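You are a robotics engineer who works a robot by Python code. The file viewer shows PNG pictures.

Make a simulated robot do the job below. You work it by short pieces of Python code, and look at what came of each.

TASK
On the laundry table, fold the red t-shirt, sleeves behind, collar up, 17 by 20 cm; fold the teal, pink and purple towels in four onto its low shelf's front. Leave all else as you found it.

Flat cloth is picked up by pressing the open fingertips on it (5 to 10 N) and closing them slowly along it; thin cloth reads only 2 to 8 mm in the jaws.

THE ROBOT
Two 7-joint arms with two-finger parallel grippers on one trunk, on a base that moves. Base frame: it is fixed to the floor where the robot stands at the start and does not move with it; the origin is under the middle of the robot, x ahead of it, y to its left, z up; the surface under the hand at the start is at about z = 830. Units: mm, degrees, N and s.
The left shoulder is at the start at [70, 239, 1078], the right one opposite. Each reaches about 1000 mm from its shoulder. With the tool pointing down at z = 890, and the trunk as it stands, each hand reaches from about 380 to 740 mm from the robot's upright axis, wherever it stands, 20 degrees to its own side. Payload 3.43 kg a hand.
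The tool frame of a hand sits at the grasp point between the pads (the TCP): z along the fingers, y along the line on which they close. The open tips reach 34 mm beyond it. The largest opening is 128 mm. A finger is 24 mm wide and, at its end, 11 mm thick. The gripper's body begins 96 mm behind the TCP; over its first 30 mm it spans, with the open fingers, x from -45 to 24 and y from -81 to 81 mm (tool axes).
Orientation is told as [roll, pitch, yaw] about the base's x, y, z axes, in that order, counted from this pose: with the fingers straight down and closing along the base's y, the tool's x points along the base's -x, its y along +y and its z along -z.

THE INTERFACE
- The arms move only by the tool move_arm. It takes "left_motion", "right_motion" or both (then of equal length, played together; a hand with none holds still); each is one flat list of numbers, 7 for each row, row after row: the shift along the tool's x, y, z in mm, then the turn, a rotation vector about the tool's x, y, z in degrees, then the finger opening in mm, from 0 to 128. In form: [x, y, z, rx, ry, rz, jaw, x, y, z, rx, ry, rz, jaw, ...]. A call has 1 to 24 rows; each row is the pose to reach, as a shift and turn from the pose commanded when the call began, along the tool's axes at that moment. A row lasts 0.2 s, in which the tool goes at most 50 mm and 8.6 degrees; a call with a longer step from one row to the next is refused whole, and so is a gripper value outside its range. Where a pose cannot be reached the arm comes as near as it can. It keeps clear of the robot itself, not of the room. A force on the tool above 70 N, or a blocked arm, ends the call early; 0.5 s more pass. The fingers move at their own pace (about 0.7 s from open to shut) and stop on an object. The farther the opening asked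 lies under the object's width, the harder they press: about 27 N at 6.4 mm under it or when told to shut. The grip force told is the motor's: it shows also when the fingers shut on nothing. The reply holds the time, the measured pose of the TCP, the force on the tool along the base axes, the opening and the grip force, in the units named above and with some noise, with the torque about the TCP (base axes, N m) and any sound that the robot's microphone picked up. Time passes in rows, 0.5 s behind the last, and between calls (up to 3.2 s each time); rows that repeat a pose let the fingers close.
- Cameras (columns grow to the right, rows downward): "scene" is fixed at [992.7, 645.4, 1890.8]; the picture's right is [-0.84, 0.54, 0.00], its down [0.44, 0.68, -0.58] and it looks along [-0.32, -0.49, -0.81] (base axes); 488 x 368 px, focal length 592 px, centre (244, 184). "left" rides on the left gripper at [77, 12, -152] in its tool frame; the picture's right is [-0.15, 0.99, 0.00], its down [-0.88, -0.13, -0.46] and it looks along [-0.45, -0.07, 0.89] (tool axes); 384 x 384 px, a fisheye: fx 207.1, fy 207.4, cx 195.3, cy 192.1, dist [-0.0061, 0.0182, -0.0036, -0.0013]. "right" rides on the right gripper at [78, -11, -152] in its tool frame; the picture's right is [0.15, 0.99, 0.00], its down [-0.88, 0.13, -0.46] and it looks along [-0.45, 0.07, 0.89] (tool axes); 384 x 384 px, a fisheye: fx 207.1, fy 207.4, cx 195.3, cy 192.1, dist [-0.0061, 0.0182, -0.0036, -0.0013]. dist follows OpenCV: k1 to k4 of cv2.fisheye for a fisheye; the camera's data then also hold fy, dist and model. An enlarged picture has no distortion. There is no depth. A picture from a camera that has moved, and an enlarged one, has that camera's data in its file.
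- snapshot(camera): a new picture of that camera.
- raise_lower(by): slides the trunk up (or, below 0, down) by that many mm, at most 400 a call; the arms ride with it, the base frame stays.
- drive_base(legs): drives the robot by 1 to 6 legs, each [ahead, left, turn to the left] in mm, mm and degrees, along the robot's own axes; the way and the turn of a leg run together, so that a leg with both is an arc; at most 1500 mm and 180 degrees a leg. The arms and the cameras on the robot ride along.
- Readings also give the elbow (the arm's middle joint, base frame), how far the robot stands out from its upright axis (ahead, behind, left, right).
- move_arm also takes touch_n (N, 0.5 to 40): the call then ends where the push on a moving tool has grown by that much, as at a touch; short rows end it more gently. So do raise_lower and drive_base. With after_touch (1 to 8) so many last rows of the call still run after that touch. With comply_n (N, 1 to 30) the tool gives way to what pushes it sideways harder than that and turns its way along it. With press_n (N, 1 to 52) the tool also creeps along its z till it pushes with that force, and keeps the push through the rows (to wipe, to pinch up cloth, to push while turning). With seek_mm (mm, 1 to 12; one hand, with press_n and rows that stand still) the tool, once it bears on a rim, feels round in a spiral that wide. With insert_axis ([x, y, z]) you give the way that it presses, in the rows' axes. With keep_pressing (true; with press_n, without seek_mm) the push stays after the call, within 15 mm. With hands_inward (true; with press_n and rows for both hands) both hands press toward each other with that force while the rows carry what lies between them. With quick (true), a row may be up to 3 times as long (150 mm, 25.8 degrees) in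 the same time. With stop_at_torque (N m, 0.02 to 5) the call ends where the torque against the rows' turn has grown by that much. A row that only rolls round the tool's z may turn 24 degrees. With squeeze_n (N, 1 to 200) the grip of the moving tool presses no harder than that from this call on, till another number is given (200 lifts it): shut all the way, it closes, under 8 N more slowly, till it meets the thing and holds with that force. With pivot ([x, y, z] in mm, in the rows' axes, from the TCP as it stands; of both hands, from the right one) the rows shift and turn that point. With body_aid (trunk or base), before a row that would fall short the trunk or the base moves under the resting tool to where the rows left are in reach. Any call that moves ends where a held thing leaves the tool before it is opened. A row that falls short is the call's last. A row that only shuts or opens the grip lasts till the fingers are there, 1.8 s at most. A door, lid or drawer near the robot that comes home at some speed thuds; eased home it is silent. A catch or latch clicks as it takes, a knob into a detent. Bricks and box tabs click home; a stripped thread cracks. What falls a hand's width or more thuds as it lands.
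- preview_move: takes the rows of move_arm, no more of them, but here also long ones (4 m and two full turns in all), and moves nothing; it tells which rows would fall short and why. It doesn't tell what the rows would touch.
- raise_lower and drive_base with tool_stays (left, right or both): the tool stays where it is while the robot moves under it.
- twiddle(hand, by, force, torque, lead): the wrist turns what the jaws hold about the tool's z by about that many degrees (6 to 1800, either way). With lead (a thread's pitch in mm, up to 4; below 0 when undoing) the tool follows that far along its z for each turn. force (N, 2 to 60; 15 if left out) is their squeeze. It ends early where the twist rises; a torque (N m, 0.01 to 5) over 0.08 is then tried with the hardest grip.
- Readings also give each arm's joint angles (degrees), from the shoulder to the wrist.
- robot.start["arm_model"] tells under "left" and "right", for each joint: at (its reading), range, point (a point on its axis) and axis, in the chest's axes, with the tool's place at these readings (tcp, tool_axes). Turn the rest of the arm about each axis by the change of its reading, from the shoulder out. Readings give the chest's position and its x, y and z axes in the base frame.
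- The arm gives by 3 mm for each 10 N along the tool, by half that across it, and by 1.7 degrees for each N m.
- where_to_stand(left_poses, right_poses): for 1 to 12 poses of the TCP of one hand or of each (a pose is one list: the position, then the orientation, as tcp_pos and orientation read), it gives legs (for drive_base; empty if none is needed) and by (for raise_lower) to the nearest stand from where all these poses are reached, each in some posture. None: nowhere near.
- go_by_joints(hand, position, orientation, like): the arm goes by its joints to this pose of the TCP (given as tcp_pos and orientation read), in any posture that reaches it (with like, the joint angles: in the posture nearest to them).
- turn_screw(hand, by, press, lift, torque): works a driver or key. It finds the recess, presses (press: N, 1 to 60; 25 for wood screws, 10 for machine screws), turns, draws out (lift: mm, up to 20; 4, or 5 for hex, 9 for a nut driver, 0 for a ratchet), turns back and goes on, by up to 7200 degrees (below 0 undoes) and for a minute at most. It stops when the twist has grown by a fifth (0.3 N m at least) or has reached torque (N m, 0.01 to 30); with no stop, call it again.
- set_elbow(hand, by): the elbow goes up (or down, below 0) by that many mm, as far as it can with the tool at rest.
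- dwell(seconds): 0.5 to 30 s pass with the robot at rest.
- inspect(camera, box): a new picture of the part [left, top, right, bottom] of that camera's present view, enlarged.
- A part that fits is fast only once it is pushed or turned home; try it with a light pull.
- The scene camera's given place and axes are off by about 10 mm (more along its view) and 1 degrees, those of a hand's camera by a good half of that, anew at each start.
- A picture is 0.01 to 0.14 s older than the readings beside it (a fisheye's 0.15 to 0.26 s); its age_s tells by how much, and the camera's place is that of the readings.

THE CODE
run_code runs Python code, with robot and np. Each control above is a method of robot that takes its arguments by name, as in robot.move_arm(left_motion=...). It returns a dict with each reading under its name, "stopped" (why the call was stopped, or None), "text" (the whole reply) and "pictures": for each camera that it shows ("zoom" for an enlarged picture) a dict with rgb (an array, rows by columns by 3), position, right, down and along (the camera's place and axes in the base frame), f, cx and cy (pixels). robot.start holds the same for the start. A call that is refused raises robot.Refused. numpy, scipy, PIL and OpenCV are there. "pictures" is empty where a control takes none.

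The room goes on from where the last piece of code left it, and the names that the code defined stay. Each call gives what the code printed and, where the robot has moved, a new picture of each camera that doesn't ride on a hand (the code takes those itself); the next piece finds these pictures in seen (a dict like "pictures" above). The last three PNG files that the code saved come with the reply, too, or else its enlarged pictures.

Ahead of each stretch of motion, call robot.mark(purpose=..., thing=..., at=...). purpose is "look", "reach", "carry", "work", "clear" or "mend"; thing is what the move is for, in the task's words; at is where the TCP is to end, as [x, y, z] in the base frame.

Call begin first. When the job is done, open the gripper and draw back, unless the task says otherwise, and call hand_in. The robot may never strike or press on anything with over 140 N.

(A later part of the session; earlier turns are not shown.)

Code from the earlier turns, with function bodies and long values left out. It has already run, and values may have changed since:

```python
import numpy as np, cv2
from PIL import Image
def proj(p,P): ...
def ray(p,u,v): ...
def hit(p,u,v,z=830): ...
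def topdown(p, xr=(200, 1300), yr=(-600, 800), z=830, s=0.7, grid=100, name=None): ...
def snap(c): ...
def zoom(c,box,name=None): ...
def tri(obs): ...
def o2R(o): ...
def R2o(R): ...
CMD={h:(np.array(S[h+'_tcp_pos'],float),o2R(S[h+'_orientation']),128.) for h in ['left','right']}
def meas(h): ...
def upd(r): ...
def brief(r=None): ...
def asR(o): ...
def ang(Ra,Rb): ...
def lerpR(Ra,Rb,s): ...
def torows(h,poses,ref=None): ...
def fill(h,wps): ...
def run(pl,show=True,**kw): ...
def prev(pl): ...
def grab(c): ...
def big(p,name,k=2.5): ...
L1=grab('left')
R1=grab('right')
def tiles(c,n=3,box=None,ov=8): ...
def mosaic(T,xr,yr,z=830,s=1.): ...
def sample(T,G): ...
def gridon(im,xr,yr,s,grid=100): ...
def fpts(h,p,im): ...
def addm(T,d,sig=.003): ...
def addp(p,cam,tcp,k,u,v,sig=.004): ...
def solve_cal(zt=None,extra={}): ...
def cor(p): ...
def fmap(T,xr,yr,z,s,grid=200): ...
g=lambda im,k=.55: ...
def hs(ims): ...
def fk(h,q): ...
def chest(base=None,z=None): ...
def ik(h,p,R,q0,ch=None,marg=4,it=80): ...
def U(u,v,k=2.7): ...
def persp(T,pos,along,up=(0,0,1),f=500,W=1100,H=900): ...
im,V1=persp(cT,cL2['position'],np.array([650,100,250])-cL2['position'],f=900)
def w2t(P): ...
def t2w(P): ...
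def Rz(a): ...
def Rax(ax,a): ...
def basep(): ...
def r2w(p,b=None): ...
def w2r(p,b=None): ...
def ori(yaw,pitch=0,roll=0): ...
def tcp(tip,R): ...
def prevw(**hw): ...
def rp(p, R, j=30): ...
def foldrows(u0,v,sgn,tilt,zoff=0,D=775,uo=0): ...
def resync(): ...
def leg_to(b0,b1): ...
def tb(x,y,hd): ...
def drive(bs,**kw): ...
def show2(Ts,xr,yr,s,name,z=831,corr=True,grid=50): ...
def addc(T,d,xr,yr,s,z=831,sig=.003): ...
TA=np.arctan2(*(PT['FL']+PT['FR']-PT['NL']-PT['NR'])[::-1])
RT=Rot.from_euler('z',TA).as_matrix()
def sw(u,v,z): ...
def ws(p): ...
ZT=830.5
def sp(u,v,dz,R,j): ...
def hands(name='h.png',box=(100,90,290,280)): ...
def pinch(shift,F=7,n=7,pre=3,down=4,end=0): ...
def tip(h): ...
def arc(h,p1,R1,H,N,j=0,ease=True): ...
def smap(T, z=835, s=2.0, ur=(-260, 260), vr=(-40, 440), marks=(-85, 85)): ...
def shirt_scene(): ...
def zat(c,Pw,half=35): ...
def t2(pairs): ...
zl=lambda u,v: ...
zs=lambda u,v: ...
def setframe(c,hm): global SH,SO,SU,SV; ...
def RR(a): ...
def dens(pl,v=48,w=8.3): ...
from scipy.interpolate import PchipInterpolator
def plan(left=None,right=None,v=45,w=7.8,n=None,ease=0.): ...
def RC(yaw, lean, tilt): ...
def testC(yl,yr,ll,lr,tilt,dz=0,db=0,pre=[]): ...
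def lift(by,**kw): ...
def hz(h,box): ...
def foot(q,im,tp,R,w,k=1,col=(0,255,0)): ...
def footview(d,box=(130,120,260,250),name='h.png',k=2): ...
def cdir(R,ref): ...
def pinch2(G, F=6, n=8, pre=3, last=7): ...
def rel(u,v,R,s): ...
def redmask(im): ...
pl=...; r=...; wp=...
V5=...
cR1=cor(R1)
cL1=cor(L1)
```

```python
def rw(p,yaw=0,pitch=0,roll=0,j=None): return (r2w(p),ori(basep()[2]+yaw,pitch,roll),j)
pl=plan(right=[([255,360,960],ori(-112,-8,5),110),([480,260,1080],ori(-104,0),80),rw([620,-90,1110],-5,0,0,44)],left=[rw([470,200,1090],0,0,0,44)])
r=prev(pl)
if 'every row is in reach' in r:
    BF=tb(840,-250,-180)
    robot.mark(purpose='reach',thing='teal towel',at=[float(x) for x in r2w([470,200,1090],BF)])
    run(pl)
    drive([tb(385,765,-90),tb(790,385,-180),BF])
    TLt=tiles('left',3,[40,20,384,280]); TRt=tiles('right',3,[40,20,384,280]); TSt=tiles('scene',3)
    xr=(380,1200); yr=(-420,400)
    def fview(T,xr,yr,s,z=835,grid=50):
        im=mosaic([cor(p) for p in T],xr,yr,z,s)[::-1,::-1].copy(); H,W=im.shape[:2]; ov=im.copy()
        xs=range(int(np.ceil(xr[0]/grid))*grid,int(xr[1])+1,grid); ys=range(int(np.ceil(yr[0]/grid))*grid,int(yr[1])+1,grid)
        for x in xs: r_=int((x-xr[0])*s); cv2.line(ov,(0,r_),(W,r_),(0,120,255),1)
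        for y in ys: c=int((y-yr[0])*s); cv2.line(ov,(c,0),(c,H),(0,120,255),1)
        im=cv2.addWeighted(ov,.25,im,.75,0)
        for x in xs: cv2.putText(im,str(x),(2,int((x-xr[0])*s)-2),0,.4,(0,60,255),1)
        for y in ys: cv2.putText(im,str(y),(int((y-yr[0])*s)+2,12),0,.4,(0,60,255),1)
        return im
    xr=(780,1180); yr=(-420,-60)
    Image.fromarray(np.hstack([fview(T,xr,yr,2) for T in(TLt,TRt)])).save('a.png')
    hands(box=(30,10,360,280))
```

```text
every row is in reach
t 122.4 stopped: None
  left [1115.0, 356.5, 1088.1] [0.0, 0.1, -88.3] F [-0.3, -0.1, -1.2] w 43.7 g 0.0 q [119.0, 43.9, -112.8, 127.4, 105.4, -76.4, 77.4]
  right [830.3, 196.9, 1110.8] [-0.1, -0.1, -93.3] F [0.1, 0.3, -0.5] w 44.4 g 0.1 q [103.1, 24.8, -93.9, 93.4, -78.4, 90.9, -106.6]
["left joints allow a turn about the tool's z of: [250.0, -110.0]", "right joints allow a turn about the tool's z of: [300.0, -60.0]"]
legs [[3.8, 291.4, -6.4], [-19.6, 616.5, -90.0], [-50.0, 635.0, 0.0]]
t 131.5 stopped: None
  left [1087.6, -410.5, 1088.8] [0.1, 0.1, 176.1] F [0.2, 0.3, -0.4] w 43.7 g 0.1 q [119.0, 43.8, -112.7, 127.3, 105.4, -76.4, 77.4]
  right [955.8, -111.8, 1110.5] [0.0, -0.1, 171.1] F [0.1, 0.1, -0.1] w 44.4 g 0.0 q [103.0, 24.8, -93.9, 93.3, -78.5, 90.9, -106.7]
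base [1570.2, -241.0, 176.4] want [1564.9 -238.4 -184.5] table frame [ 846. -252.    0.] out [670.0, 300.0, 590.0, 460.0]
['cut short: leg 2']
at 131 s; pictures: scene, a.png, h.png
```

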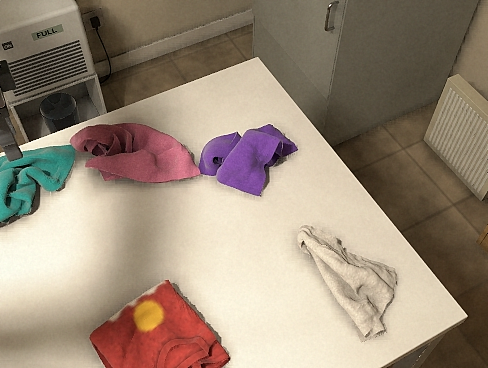

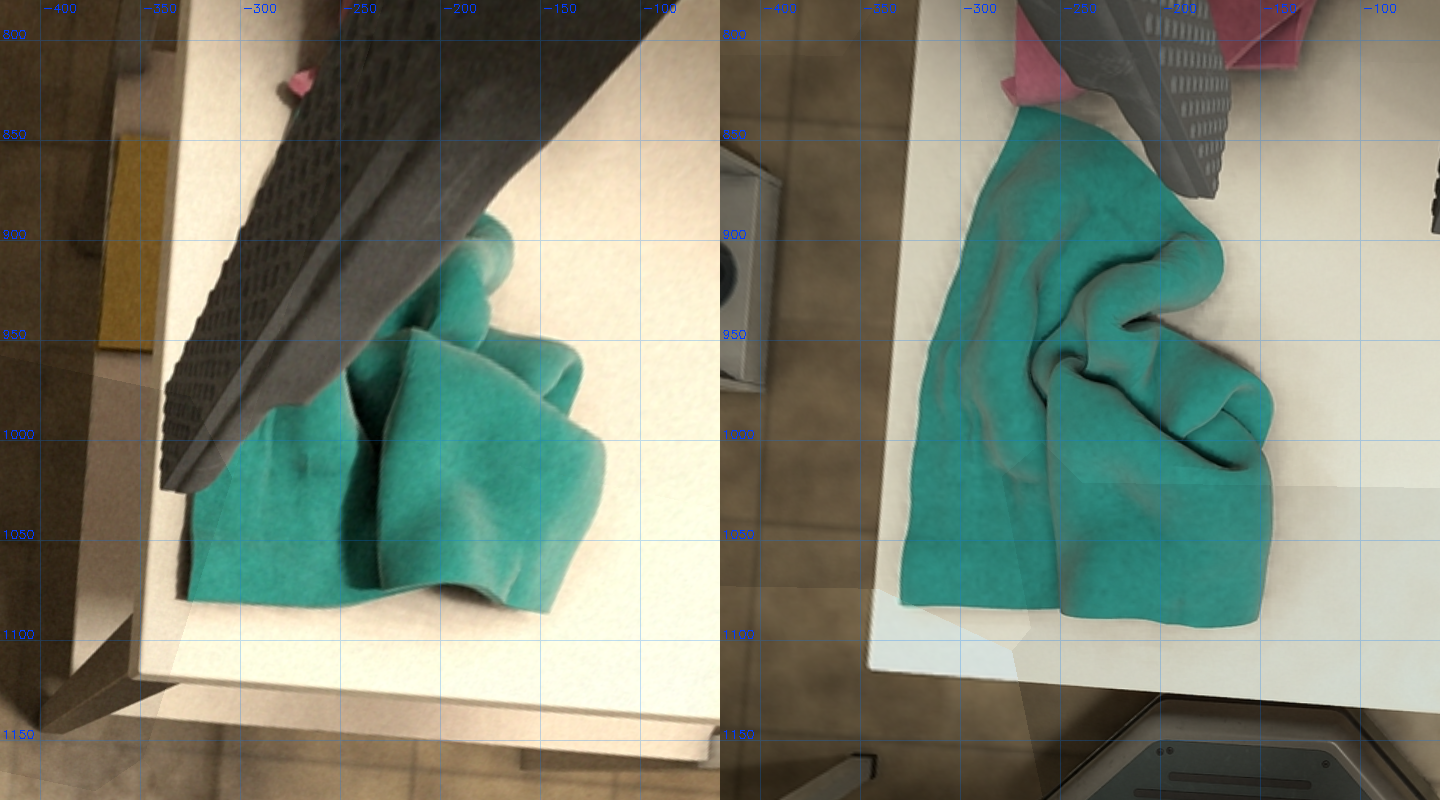

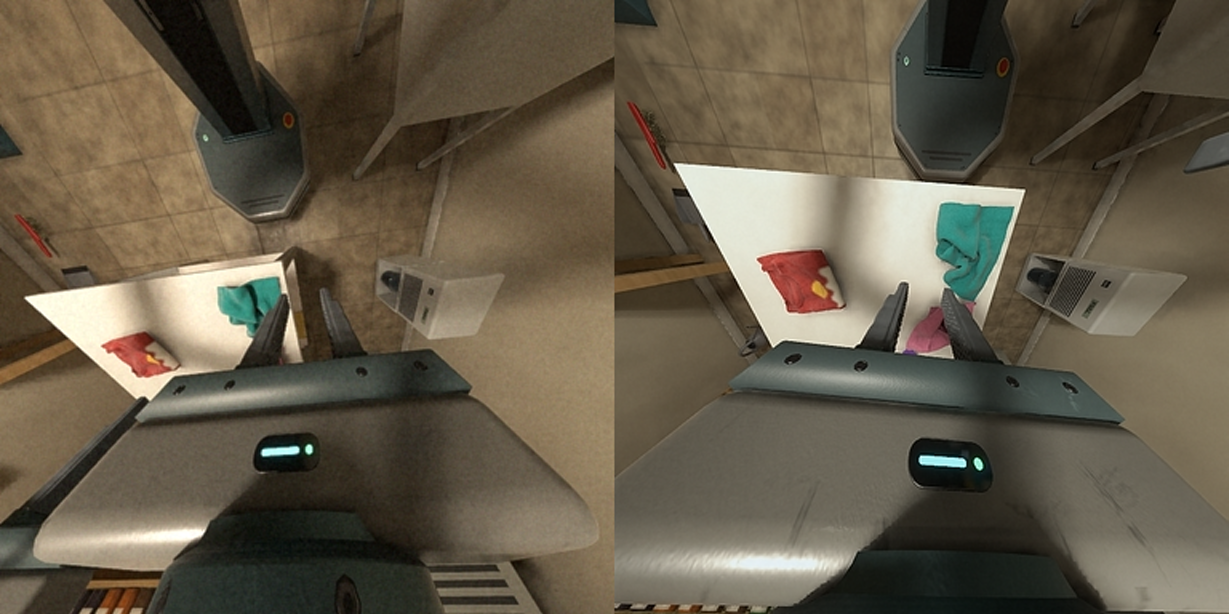

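```python
def v3(p,z=0): return np.array([p[0],p[1],z],float)
def unit(v): v=np.asarray(v,float); return v/np.linalg.norm(v)
def lean(d,a): return Rax(np.cross([0,0,1],v3(d)),a)   # body leans toward d by a degrees
def yaw_for(n,hint):
    a=np.degrees(np.arctan2(-n[0],n[1]))
    return min([a+180*k for k in range(-4,5)],key=lambda x:abs(x-hint))
def edge_pose(e,n,hint,bite=28,op=40,roll=5):
    n=v3(unit(n)); R=lean(n,-roll)@ori(yaw_for(n,hint))
    return v3(e,ZT)+(bite-op/2)*n,R,op,(op/2-4)*n
def at(p,dz,R,j): return (tcp(v3(p,ZT+dz),R),R,j)
HD=basep()[2]
G={'left':edge_pose((1065,-327),(.098,.995),HD),'right':edge_pose((855,-280.5),(.43,.9),HD)}
def approach(G,via={},zs=(70,40,22)):
    pl=plan(**{h:via.get(h,[])+[at(p,zs[0],R,j)] for h,(p,R,j,d) in G.items()})
    for h,(p,R,j,d) in G.items(): pl[h]+=[at(p,z,R,j) for z in zs[1:]]
    return pl
pl=approach(G,{'right':[at((880,-255),150,ori(HD-18),40)]})
r=prev(pl)
if 'every row is in reach' in r:
    robot.mark(purpose='reach',thing='teal towel',at=[float(x) for x in pl['left'][-1][0]])
    run(pl)
    footview({h:(p+[0,0,3],R,j) for h,(p,R,j,d) in G.items()})
```

```text
every row is in reach
t 134.7 stopped: None
  left [1065.3, -322.4, 886.8] [-5.0, -0.1, 174.6] F [-0.4, -0.1, 0.4] w 40.3 g 0.0 q [96.1, 30.5, -119.4, 118.2, 81.8, -59.5, 86.6]
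  right [857.0, -276.1, 886.3] [-5.0, -0.1, 154.5] F [-0.3, 0.2, -0.5] w 41.4 g 0.0 q [83.5, -8.9, -102.4, 42.9, -87.7, 82.1, -105.9]
["left joints allow a turn about the tool's z of: [260.0, -90.0]", "right joints allow a turn about the tool's z of: [280.0, -60.0]"]
at 135 s; pictures: scene, h.png
```

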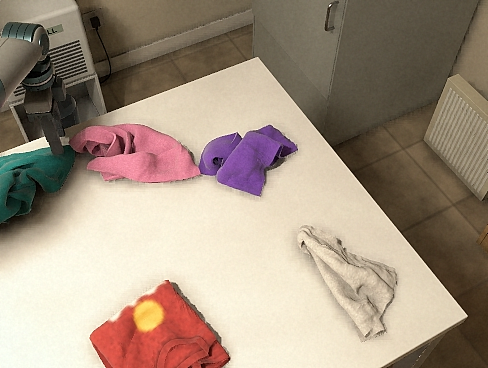

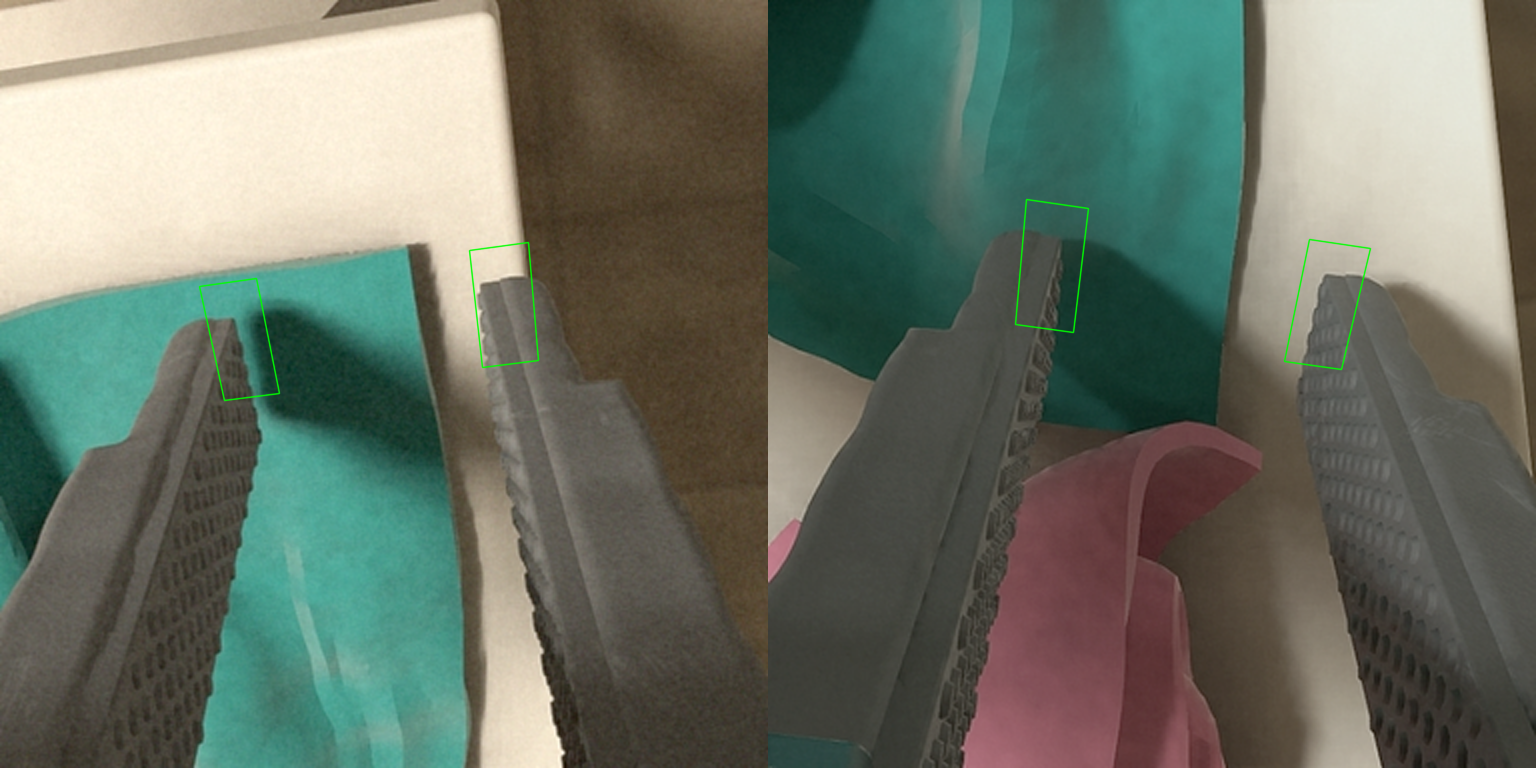

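```python
G['right']=edge_pose((851,-278),(.43,.9),HD)
def pinch2(G,F=6,n=8,pre=3,last=8,z0=4):
    pl={}
    for h,(p,R,j,d1) in G.items():
        P_=lambda x,w:(tcp(x,R),R,w); d1=np.asarray(d1,float); Z=np.array([0,0,z0])
        pl[h]=[P_(p+Z+[0,0,5],j)]+[P_(p+Z,j)]*pre+[P_(p+Z+d1*k/n,j+(last-j)*k/(n-1) if k<n else 0) for k in range(1,n+1)]+[P_(p+Z+d1,0)]*3
    return run(pl,press_n=F)
robot.mark(purpose='reach',thing='teal towel',at=[float(x) for x in G['left'][0]+[0,0,36]])
pinch2(G)
hands(box=(130,120,260,250))
```

```text
t 137.9 stopped: None
  left [1066.8, -306.4, 866.8] [-5.3, -0.2, 174.4] F [-0.4, -1.9, 5.4] w 8.5 g 3.8 q [93.3, 28.2, -119.1, 116.3, 79.5, -59.0, 88.1]
  right [859.8, -261.0, 868.0] [-5.0, -0.3, 154.6] F [-1.3, -1.3, 6.3] w 4.8 g 27.3 q [82.3, -6.8, -103.1, 45.4, -88.7, 80.5, -105.4]
["left joints allow a turn about the tool's z of: [260.0, -90.0]", "right joints allow a turn about the tool's z of: [280.0, -60.0]"]
at 138 s; pictures: scene, h.png
```

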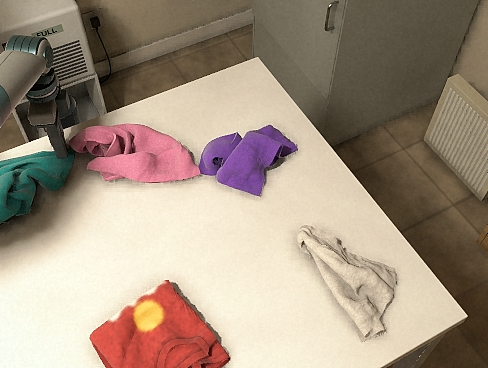

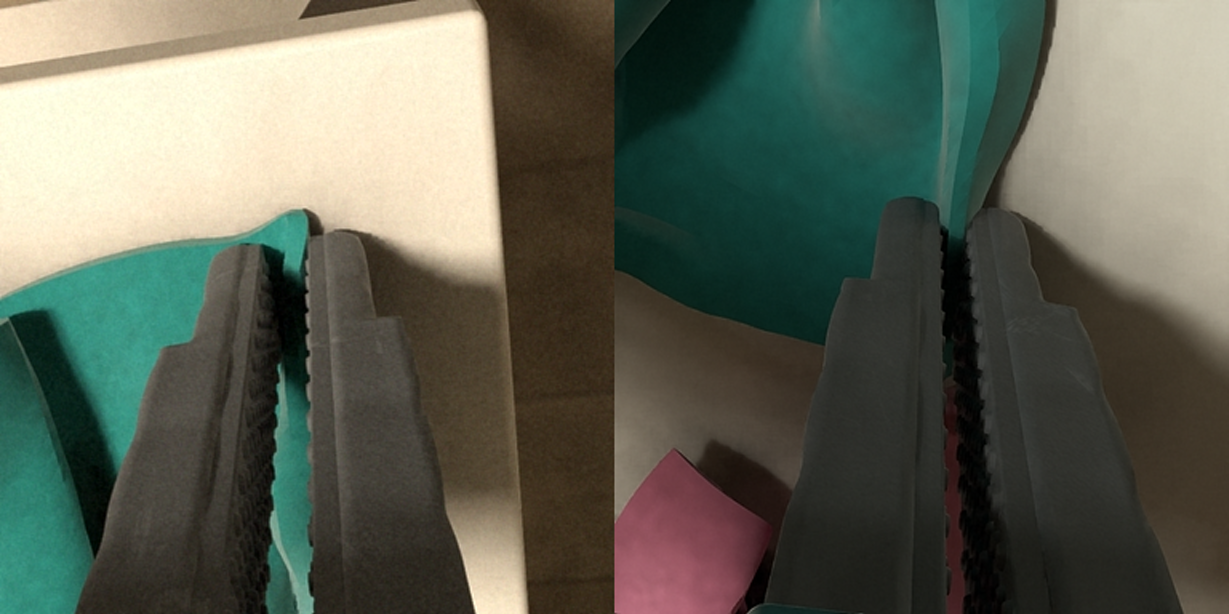

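```python
TAd=np.degrees(TA); EX=RT[:,0].copy(); EY=RT[:,1].copy()   # EX: toward the robot, EY: to its right
def pair(c,z,th,d,tilt=0,j=0,out=0,yl=0,yr=0):
    # c centre (world xy), th direction left->right, d spacing; tilt: body toward the robot side of the edge
    e=np.array([np.cos(np.radians(th)),np.sin(np.radians(th)),0]); n=np.array([e[1],-e[0],0])
    return {h:at(v3(c)+s*e*d/2,z,lean(n,tilt)@lean(s*e,out)@ori(th+y),j) for h,s,y in(('left',-1,yl),('right',1,yr))}
def pairs(L): return {h:[x[h] for x in L] for h in('left','right')}
def pairpath(keys,N):
    # keys: list of (t, cx,cy,z,th,d,tilt,out,yl,yr)
    K=np.array(keys,float); f=PchipInterpolator(K[:,0],K[:,1:])
    return pairs([pair(x[:2],x[2],x[3],x[4],x[5],0,x[6],x[7],x[8]) for x in f(np.linspace(K[0,0],K[-1,0],N+1)[1:])])
def pstate():
    a,b=tip('left'),tip('right'); c=(a+b)/2; e=b-a; th=np.degrees(np.arctan2(e[1],e[0]))%360
    wrap=lambda x:(x+180)%360-180
    return c[:2],c[2]-ZT,th,np.linalg.norm(e[:2]),wrap(R2o(CMD['left'][1])[2]-th),wrap(R2o(CMD['right'][1])[2]-th)
c,z,th,d,yl,yr=pstate(); print(c,z,th,d,yl,yr)
YW=-215; ce=t2w([425,YW,0]); print(ce)
pl=pairpath([(0,*c,z,th,d,-5,0,yl,yr),(.08,c[0],c[1]+2,z+14,th,d,-3,0,yl,yr),(.35,c[0]+25,c[1]+35,150,th-12,216,0,0,yl/2,yr/2),(.7,c[0]+100,c[1]+85,285,th-52,218,0,0,0,0),(1,ce[0],ce[1],310,90+TAd,218,-12,0,0,0)],20)
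r=prev(pl)
if 'every row is in reach' in r:
    robot.mark(purpose='work',thing='teal towel',at=[float(x) for x in pl['left'][-1][0]])
    run(dens(pl))
    hands(box=(50,10,340,280))
```

```text
[ 963.94985862 -280.75496909] 3.0377055353651485 167.6778384563032 210.93734077621883 6.722161543696814 -13.077838456303198
[1153.89179631 -170.82161544    0.        ]
every row is in reach
t 142.5 stopped: None
  left [1138.0, -275.4, 1172.1] [-12.0, 0.2, 85.5] F [-0.6, 2.1, -1.0] w 3.7 g 21.3 q [111.8, 25.8, -90.7, 115.7, 123.3, -89.9, -1.1]
  right [1155.1, -58.6, 1172.1] [-12.1, 0.4, 85.5] F [-0.3, -1.9, -0.8] w 4.4 g 26.5 q [115.0, 39.3, -94.7, 121.3, -55.9, 91.1, -8.1]
["left joints allow a turn about the tool's z of: [180.0, -220.0]", "right joints allow a turn about the tool's z of: [210.0, -170.0]"]
at 143 s; pictures: scene, h.png
```

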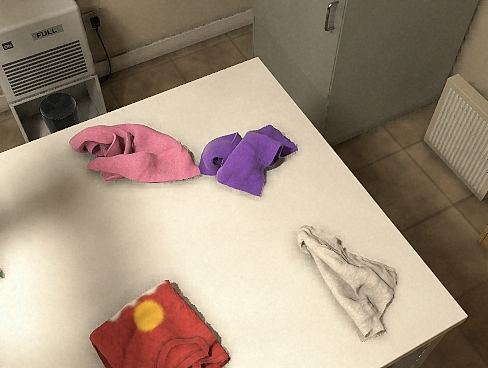

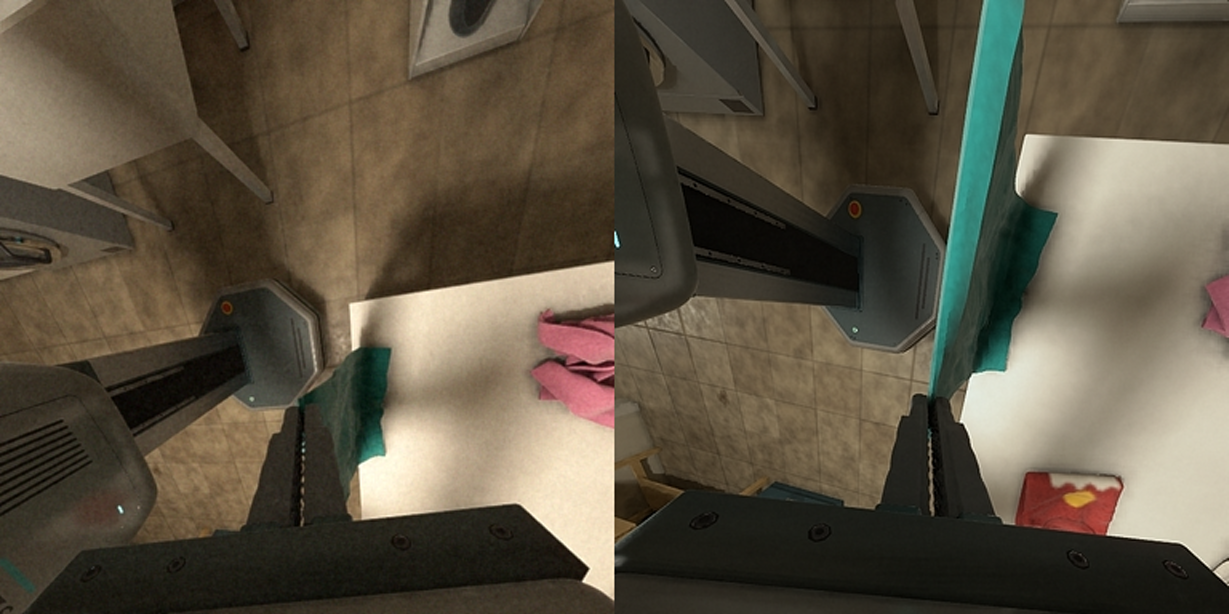

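```python
def tview(T,xr,yr,s,z=834,grid=50):
    # table frame, seen as the robot sees it: up = -x_t, right = +y_t
    H=int((xr[1]-xr[0])*s); W=int((yr[1]-yr[0])*s)
    YY,XX=np.meshgrid(yr[0]+(np.arange(W)+.5)/s,xr[0]+(np.arange(H)+.5)/s)
    im=sample([cor(p) for p in T],t2w(np.stack([XX,YY,np.full_like(XX,z)],-1))); ov=im.copy()
    xs=range(int(np.ceil(xr[0]/grid))*grid,int(xr[1])+1,grid); ys=range(int(np.ceil(yr[0]/grid))*grid,int(yr[1])+1,grid)
    for x in xs: r_=int((x-xr[0])*s); cv2.line(ov,(0,r_),(W,r_),(0,120,255),1)
    for y in ys: c=int((y-yr[0])*s); cv2.line(ov,(c,0),(c,H),(0,120,255),1)
    im=cv2.addWeighted(ov,.25,im,.75,0)
    for x in xs: cv2.putText(im,str(x),(2,int((x-xr[0])*s)-2),0,.4,(0,60,255),1)
    for y in ys: cv2.putText(im,str(y),(int((y-yr[0])*s)+2,12),0,.4,(0,60,255),1)
    return im
def both(xr,yr,s,z=834,name='a.png',cams=('left','right'),box=[20,0,384,280],gam=.85):
    global LASTT
    LASTT={c:(tiles(c,3,box) if c!='scene' else tiles('scene',3)) for c in cams}
    Image.fromarray(np.hstack([g(tview(LASTT[c],xr,yr,s,z),gam) for c in cams])).save(name)
both((0,480),(-420,0),1.7)
```

```text
at 144 s; pictures: a.png
```

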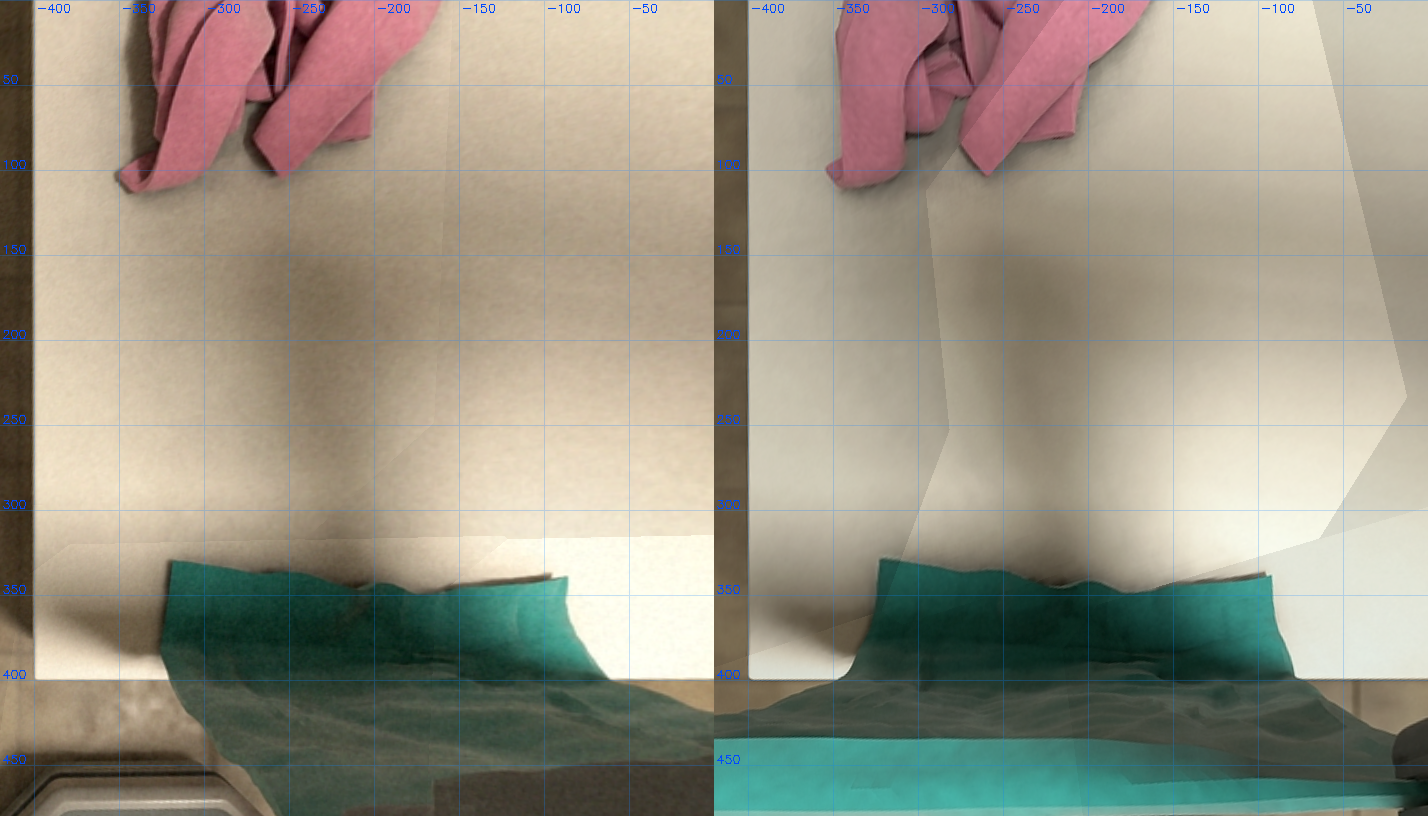

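```python
def K(t,x,y,z,d,tilt=0,dth=0,out=0): 
    p=t2w([x,y,0]); return (t,p[0],p[1],z,90+TAd+dth,d,tilt,out,0,0)
keys=[K(0,425,YW,310,218,-12),K(.14,482,YW,318,215,-16),K(.36,470,YW,150,214,-16),K(.5,420,YW,62,214,-12),K(.72,280,YW,70,214,-6),K(1,135,YW,135,214,0)]
pl=pairpath(keys,24)
r=prev(pl)
if 'every row is in reach' in r:
    robot.mark(purpose='work',thing='teal towel',at=[float(x) for x in pl['left'][-1][0]])
    run(dens(pl))
    both((60,480),(-420,0),1.7)
    hands(box=(20,10,340,280))
```

```text
every row is in reach
t 150.7 stopped: None
  left [855.9, -253.7, 996.3] [-0.1, 0.2, 85.5] F [0.8, 0.6, -0.7] w 3.3 g 21.8 q [95.8, 14.2, -103.0, 71.0, 98.9, -81.0, -35.2]
  right [873.1, -39.5, 996.0] [-0.2, 0.0, 85.4] F [0.0, -0.4, -0.5] w 4.4 g 27.2 q [96.8, 25.2, -104.2, 77.4, -81.5, 80.3, -38.5]
["left joints allow a turn about the tool's z of: [130.0, -210.0]", "right joints allow a turn about the tool's z of: [220.0, -130.0]"]
at 152 s; pictures: scene, a.png, h.png
```

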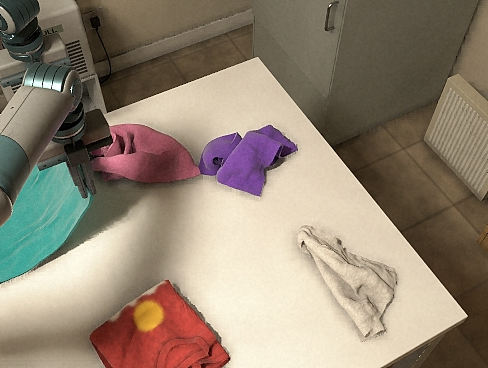

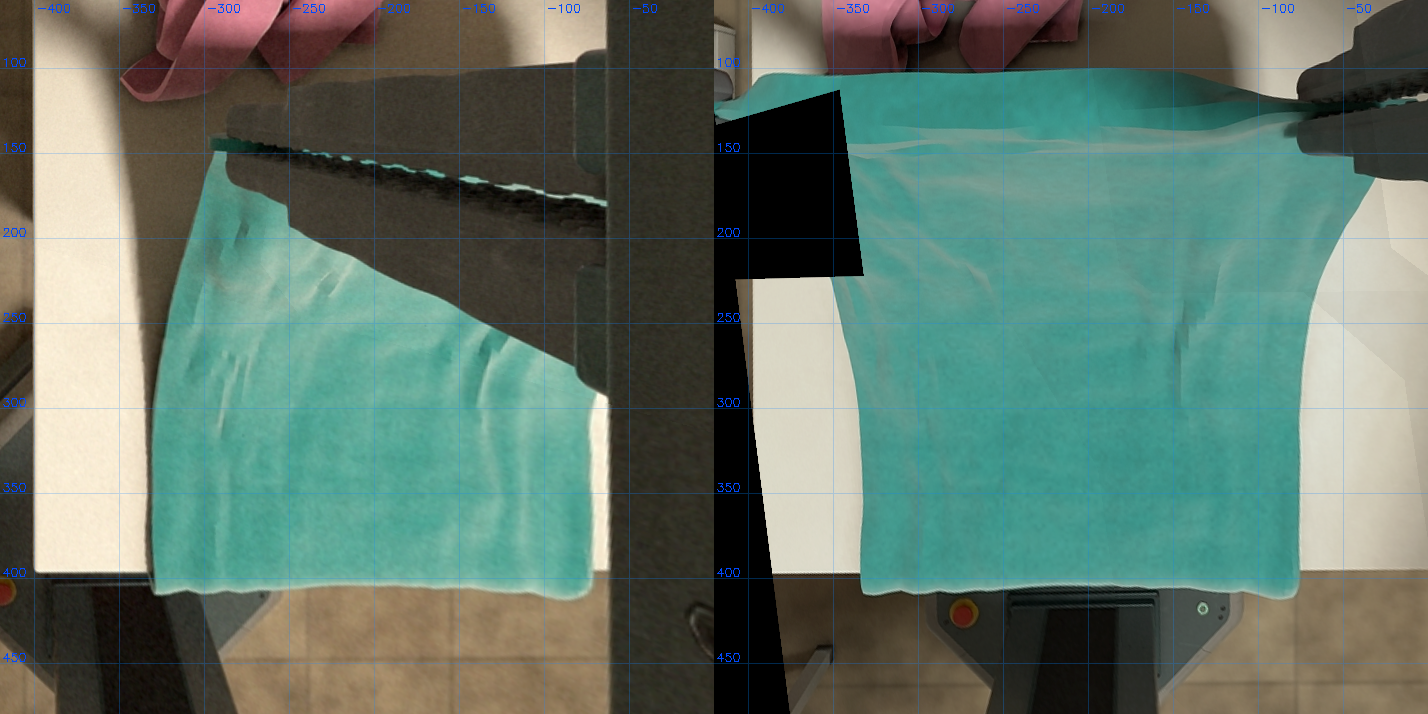

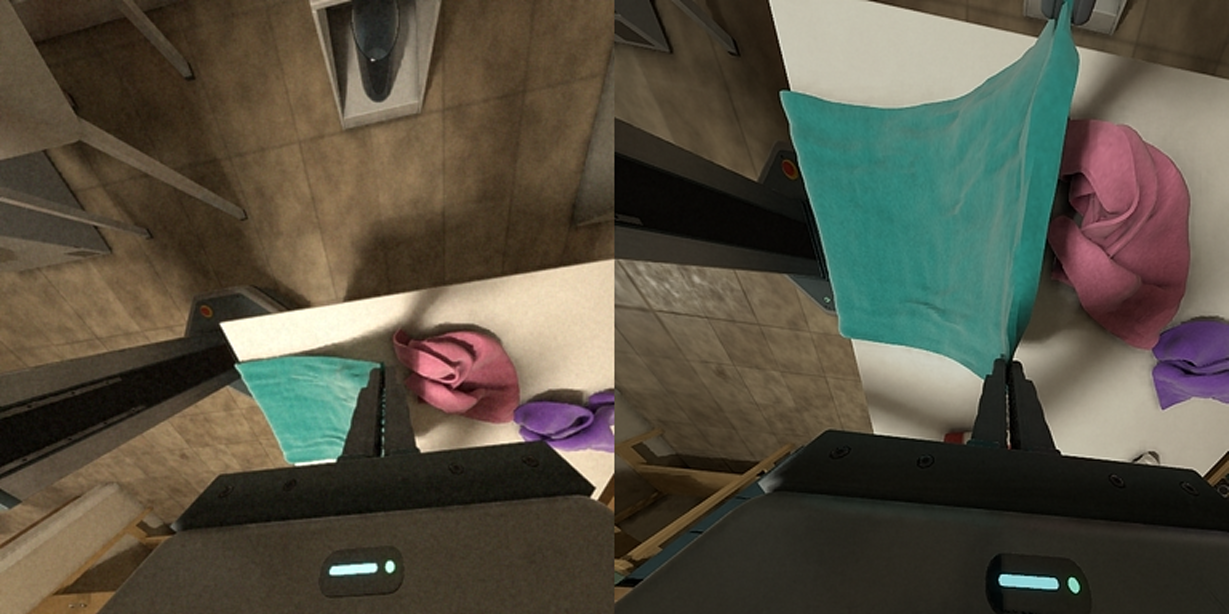

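```python
keys=[K(0,135,YW,135,214,0),K(.5,108,YW+2,162,214,0),K(1,92,YW+3,196,214,2)]
pl=pairpath(keys,5)
r=prev(pl)
if 'every row is in reach' in r:
    robot.mark(purpose='work',thing='teal towel',at=[float(x) for x in pl['left'][-1][0]])
    run(dens(pl))
    both((60,480),(-420,0),1.7)
    hands(box=(20,10,340,280))
```

```text
every row is in reach
!! off/stop at chunk 0 of 5
t 153.4 stopped: None
  left [814.3, -246.9, 1056.9] [1.8, 0.4, 85.4] F [-0.9, -0.3, -0.5] w 3.3 g 21.8 q [98.7, 10.1, -100.0, 59.5, 99.8, -86.0, -42.3]
  right [831.6, -33.0, 1056.8] [1.8, -0.1, 85.3] F [-0.3, -0.3, -0.5] w 4.4 g 27.0 q [100.1, 22.0, -102.0, 67.5, -79.8, 84.7, -44.9]
["left joints allow a turn about the tool's z of: [120.0, -220.0]", "right joints allow a turn about the tool's z of: [220.0, -120.0]"]
at 154 s; pictures: scene, a.png, h.png
```

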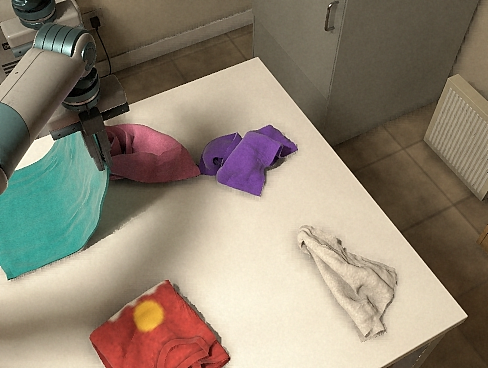

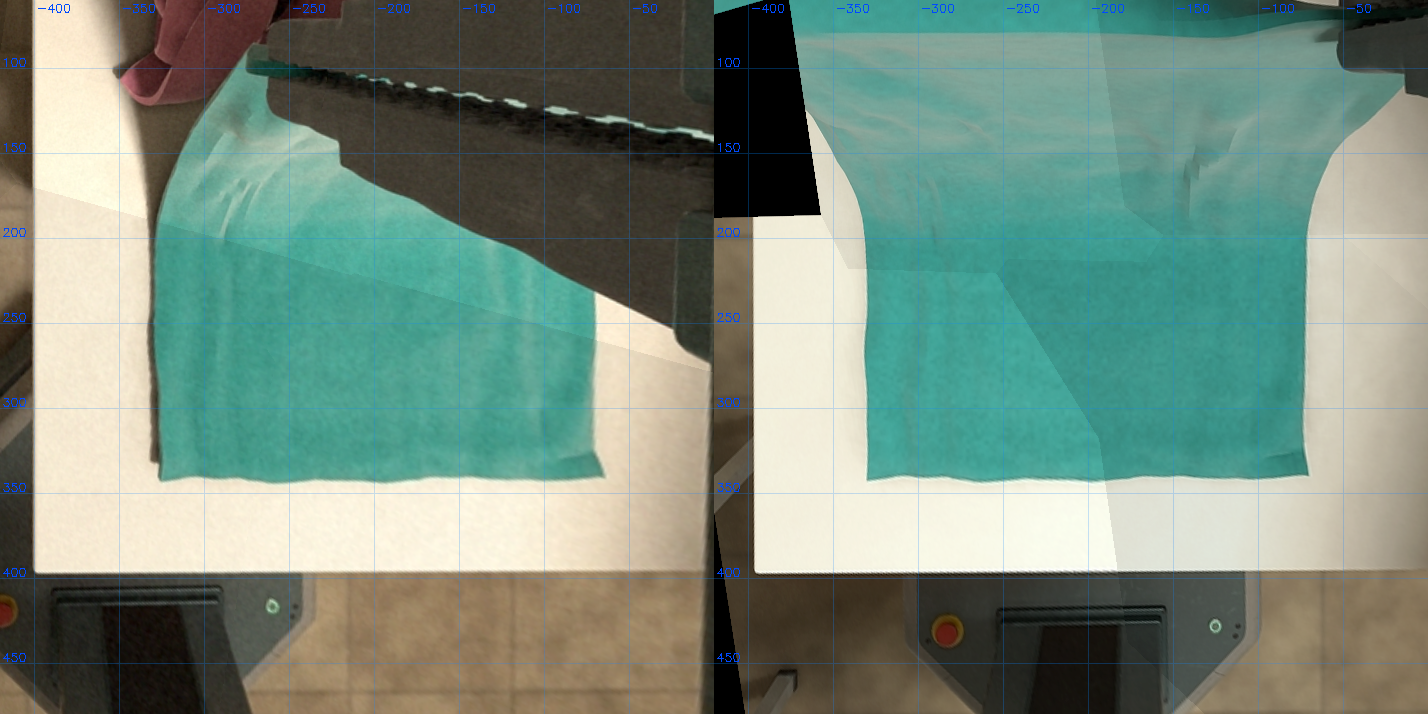

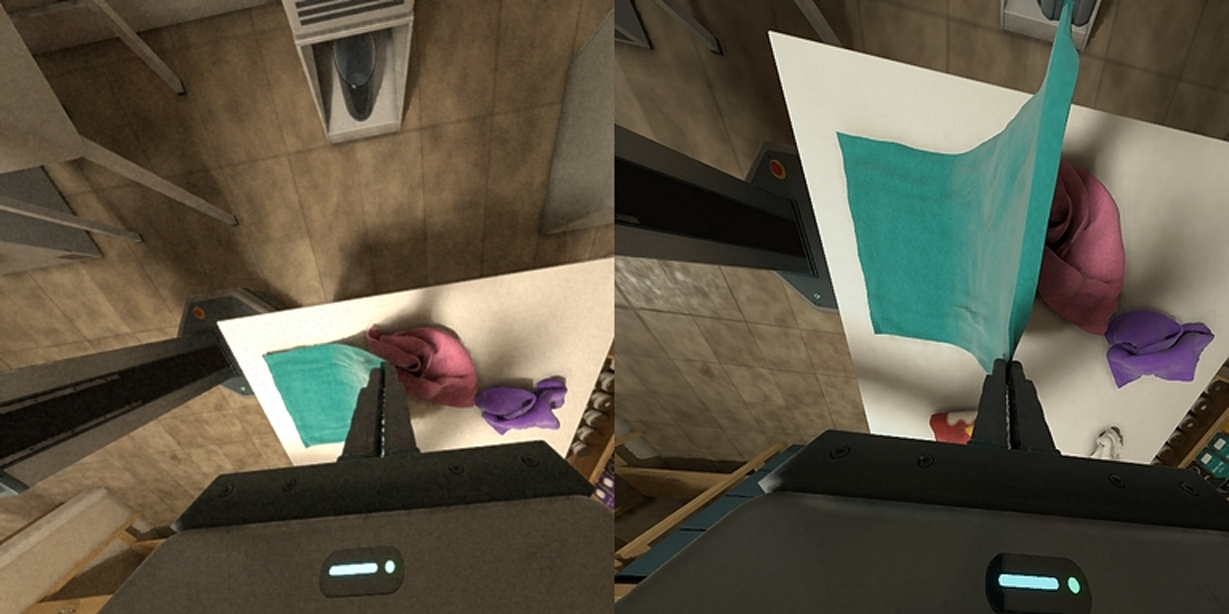

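```python
keys=[K(0,92,YW+3,194,214,2),K(.25,152,-208,166,215,10),K(.52,222,-205,122,216,21),K(.8,282,-203,62,216,34),K(1,308,-202,22,216,40)]
pl=pairpath(keys,14)
r=prev(pl)
if 'every row is in reach' in r:
    robot.mark(purpose='work',thing='teal towel',at=[float(x) for x in pl['left'][-1][0]])
    run(dens(pl))
    both((60,480),(-420,0),1.7)
    hands(box=(70,50,320,280))
```

```text
every row is in reach
t 157.4 stopped: None
  left [1052.4, -256.9, 876.0] [39.8, 0.3, 85.4] F [-1.1, 1.1, 2.1] w 3.3 g 20.3 q [85.6, 16.0, -122.2, 129.1, 30.0, -89.9, 35.6]
  right [1069.5, -43.1, 878.9] [39.9, 0.2, 85.5] F [-1.2, -0.1, 0.9] w 4.4 g 26.6 q [82.2, 36.7, -120.7, 136.9, -159.3, 86.8, 25.3]
["left joints allow a turn about the tool's z of: [230.0, -240.0]", "right joints allow a turn about the tool's z of: [180.0, -220.0]"]
at 159 s; pictures: scene, a.png, h.png
```

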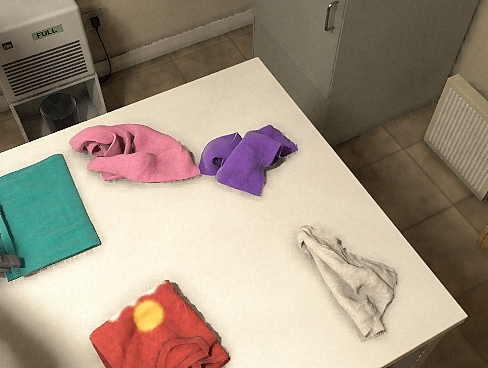

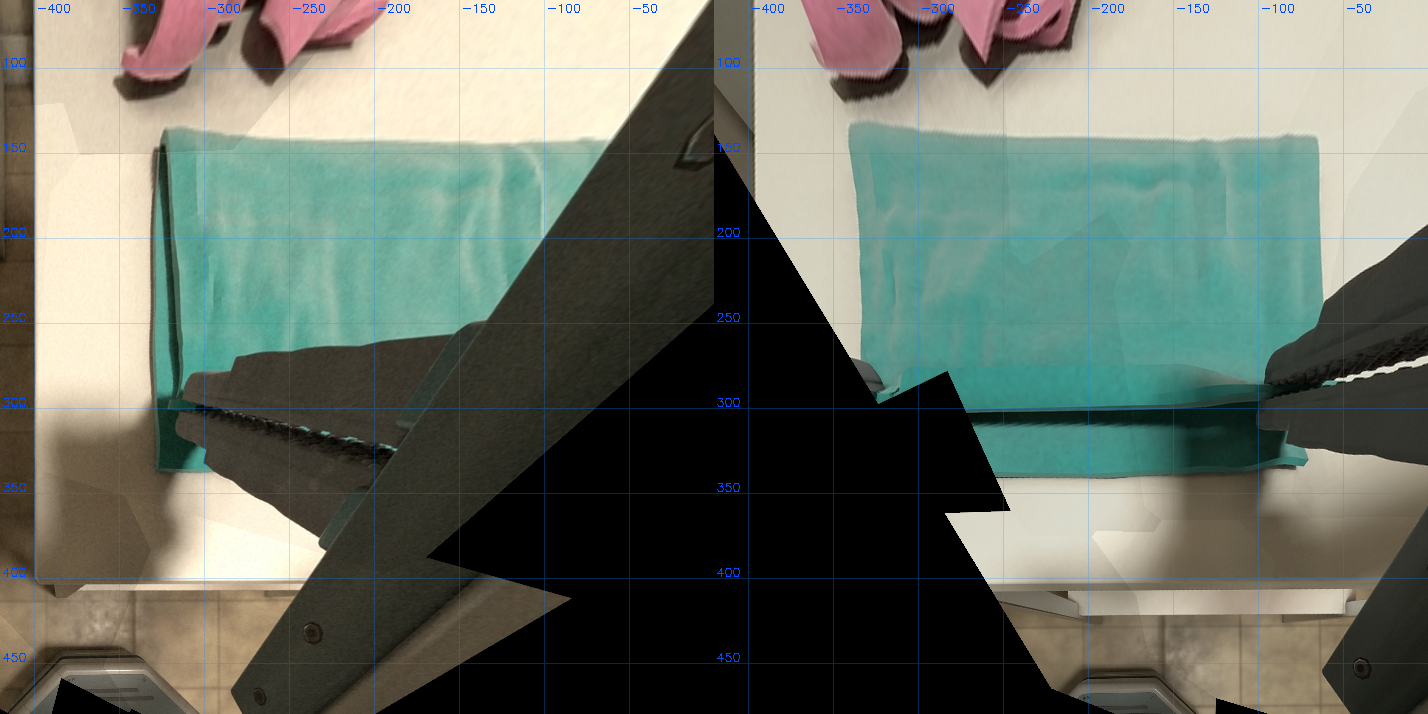

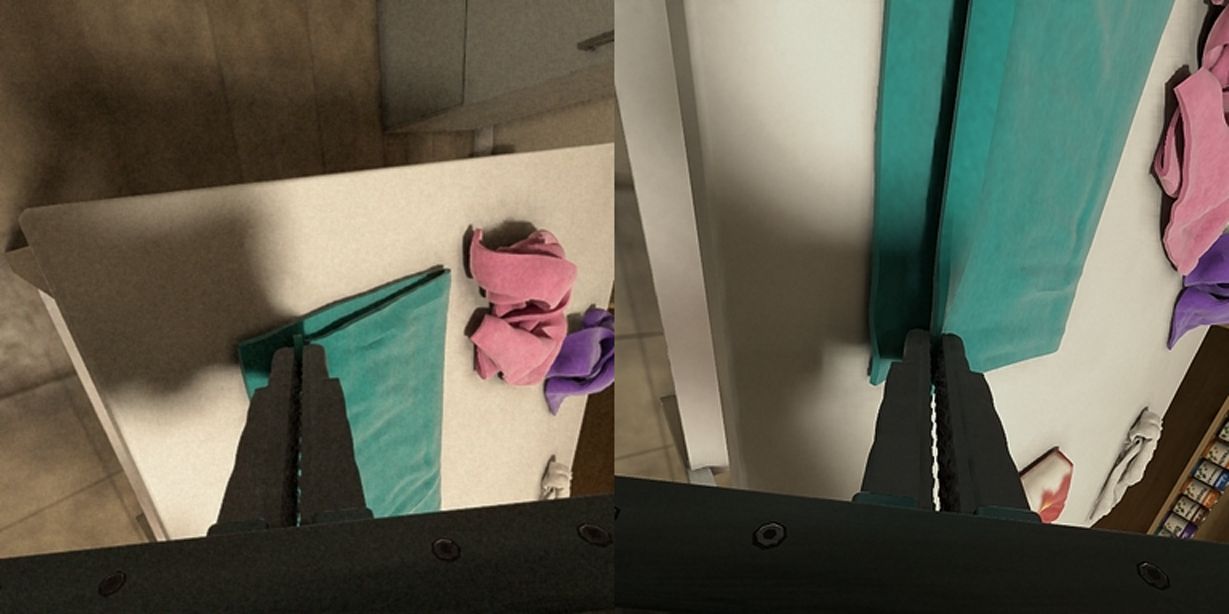

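```python
def relpair(x,y,z,d,tilt=40,dth=0,pull=10):
    seq=[(pull*.5,-1,tilt,0),(pull,-2,tilt,0),(pull+1,-1,tilt,11),(pull+4,0,tilt,15),(pull+13,2,tilt-1,15),(pull+25,7,tilt-4,15),(pull+34,20,tilt-10,16),(pull+36,50,tilt-17,20),(pull+26,88,tilt-24,26),(pull+6,125,tilt-31,32),(pull-24,155,tilt-38,38)]
    return pairs([pair(t2w([x+dx,y,0])[:2],z+dz,90+TAd+dth,d,t,j) for dx,dz,t,j in seq])
pl=relpair(308,-202,22,216)
r=prev(pl)
if 'every row is in reach' in r:
    robot.mark(purpose='clear',thing='teal towel',at=[float(x) for x in pl['left'][-1][0]])
    run(dens(pl))
    both((60,480),(-420,0),1.7,z=838)
    hands(box=(70,50,320,280))
```

```text
every row is in reach
t 161.3 stopped: None
  left [1016.8, -253.7, 1039.1] [1.5, 0.3, 85.6] F [0.0, -0.8, -1.0] w 37.7 g 0.1 q [102.0, 22.6, -100.8, 107.7, 97.0, -80.9, -6.9]
  right [1033.6, -39.8, 1042.5] [1.9, 0.3, 85.5] F [0.2, -0.2, -0.5] w 38.1 g 0.0 q [105.6, 38.1, -105.4, 114.9, -83.2, 79.1, -14.6]
["left joints allow a turn about the tool's z of: [160.0, -180.0]", "right joints allow a turn about the tool's z of: [190.0, -150.0]"]
at 161 s; pictures: scene, a.png, h.png
```

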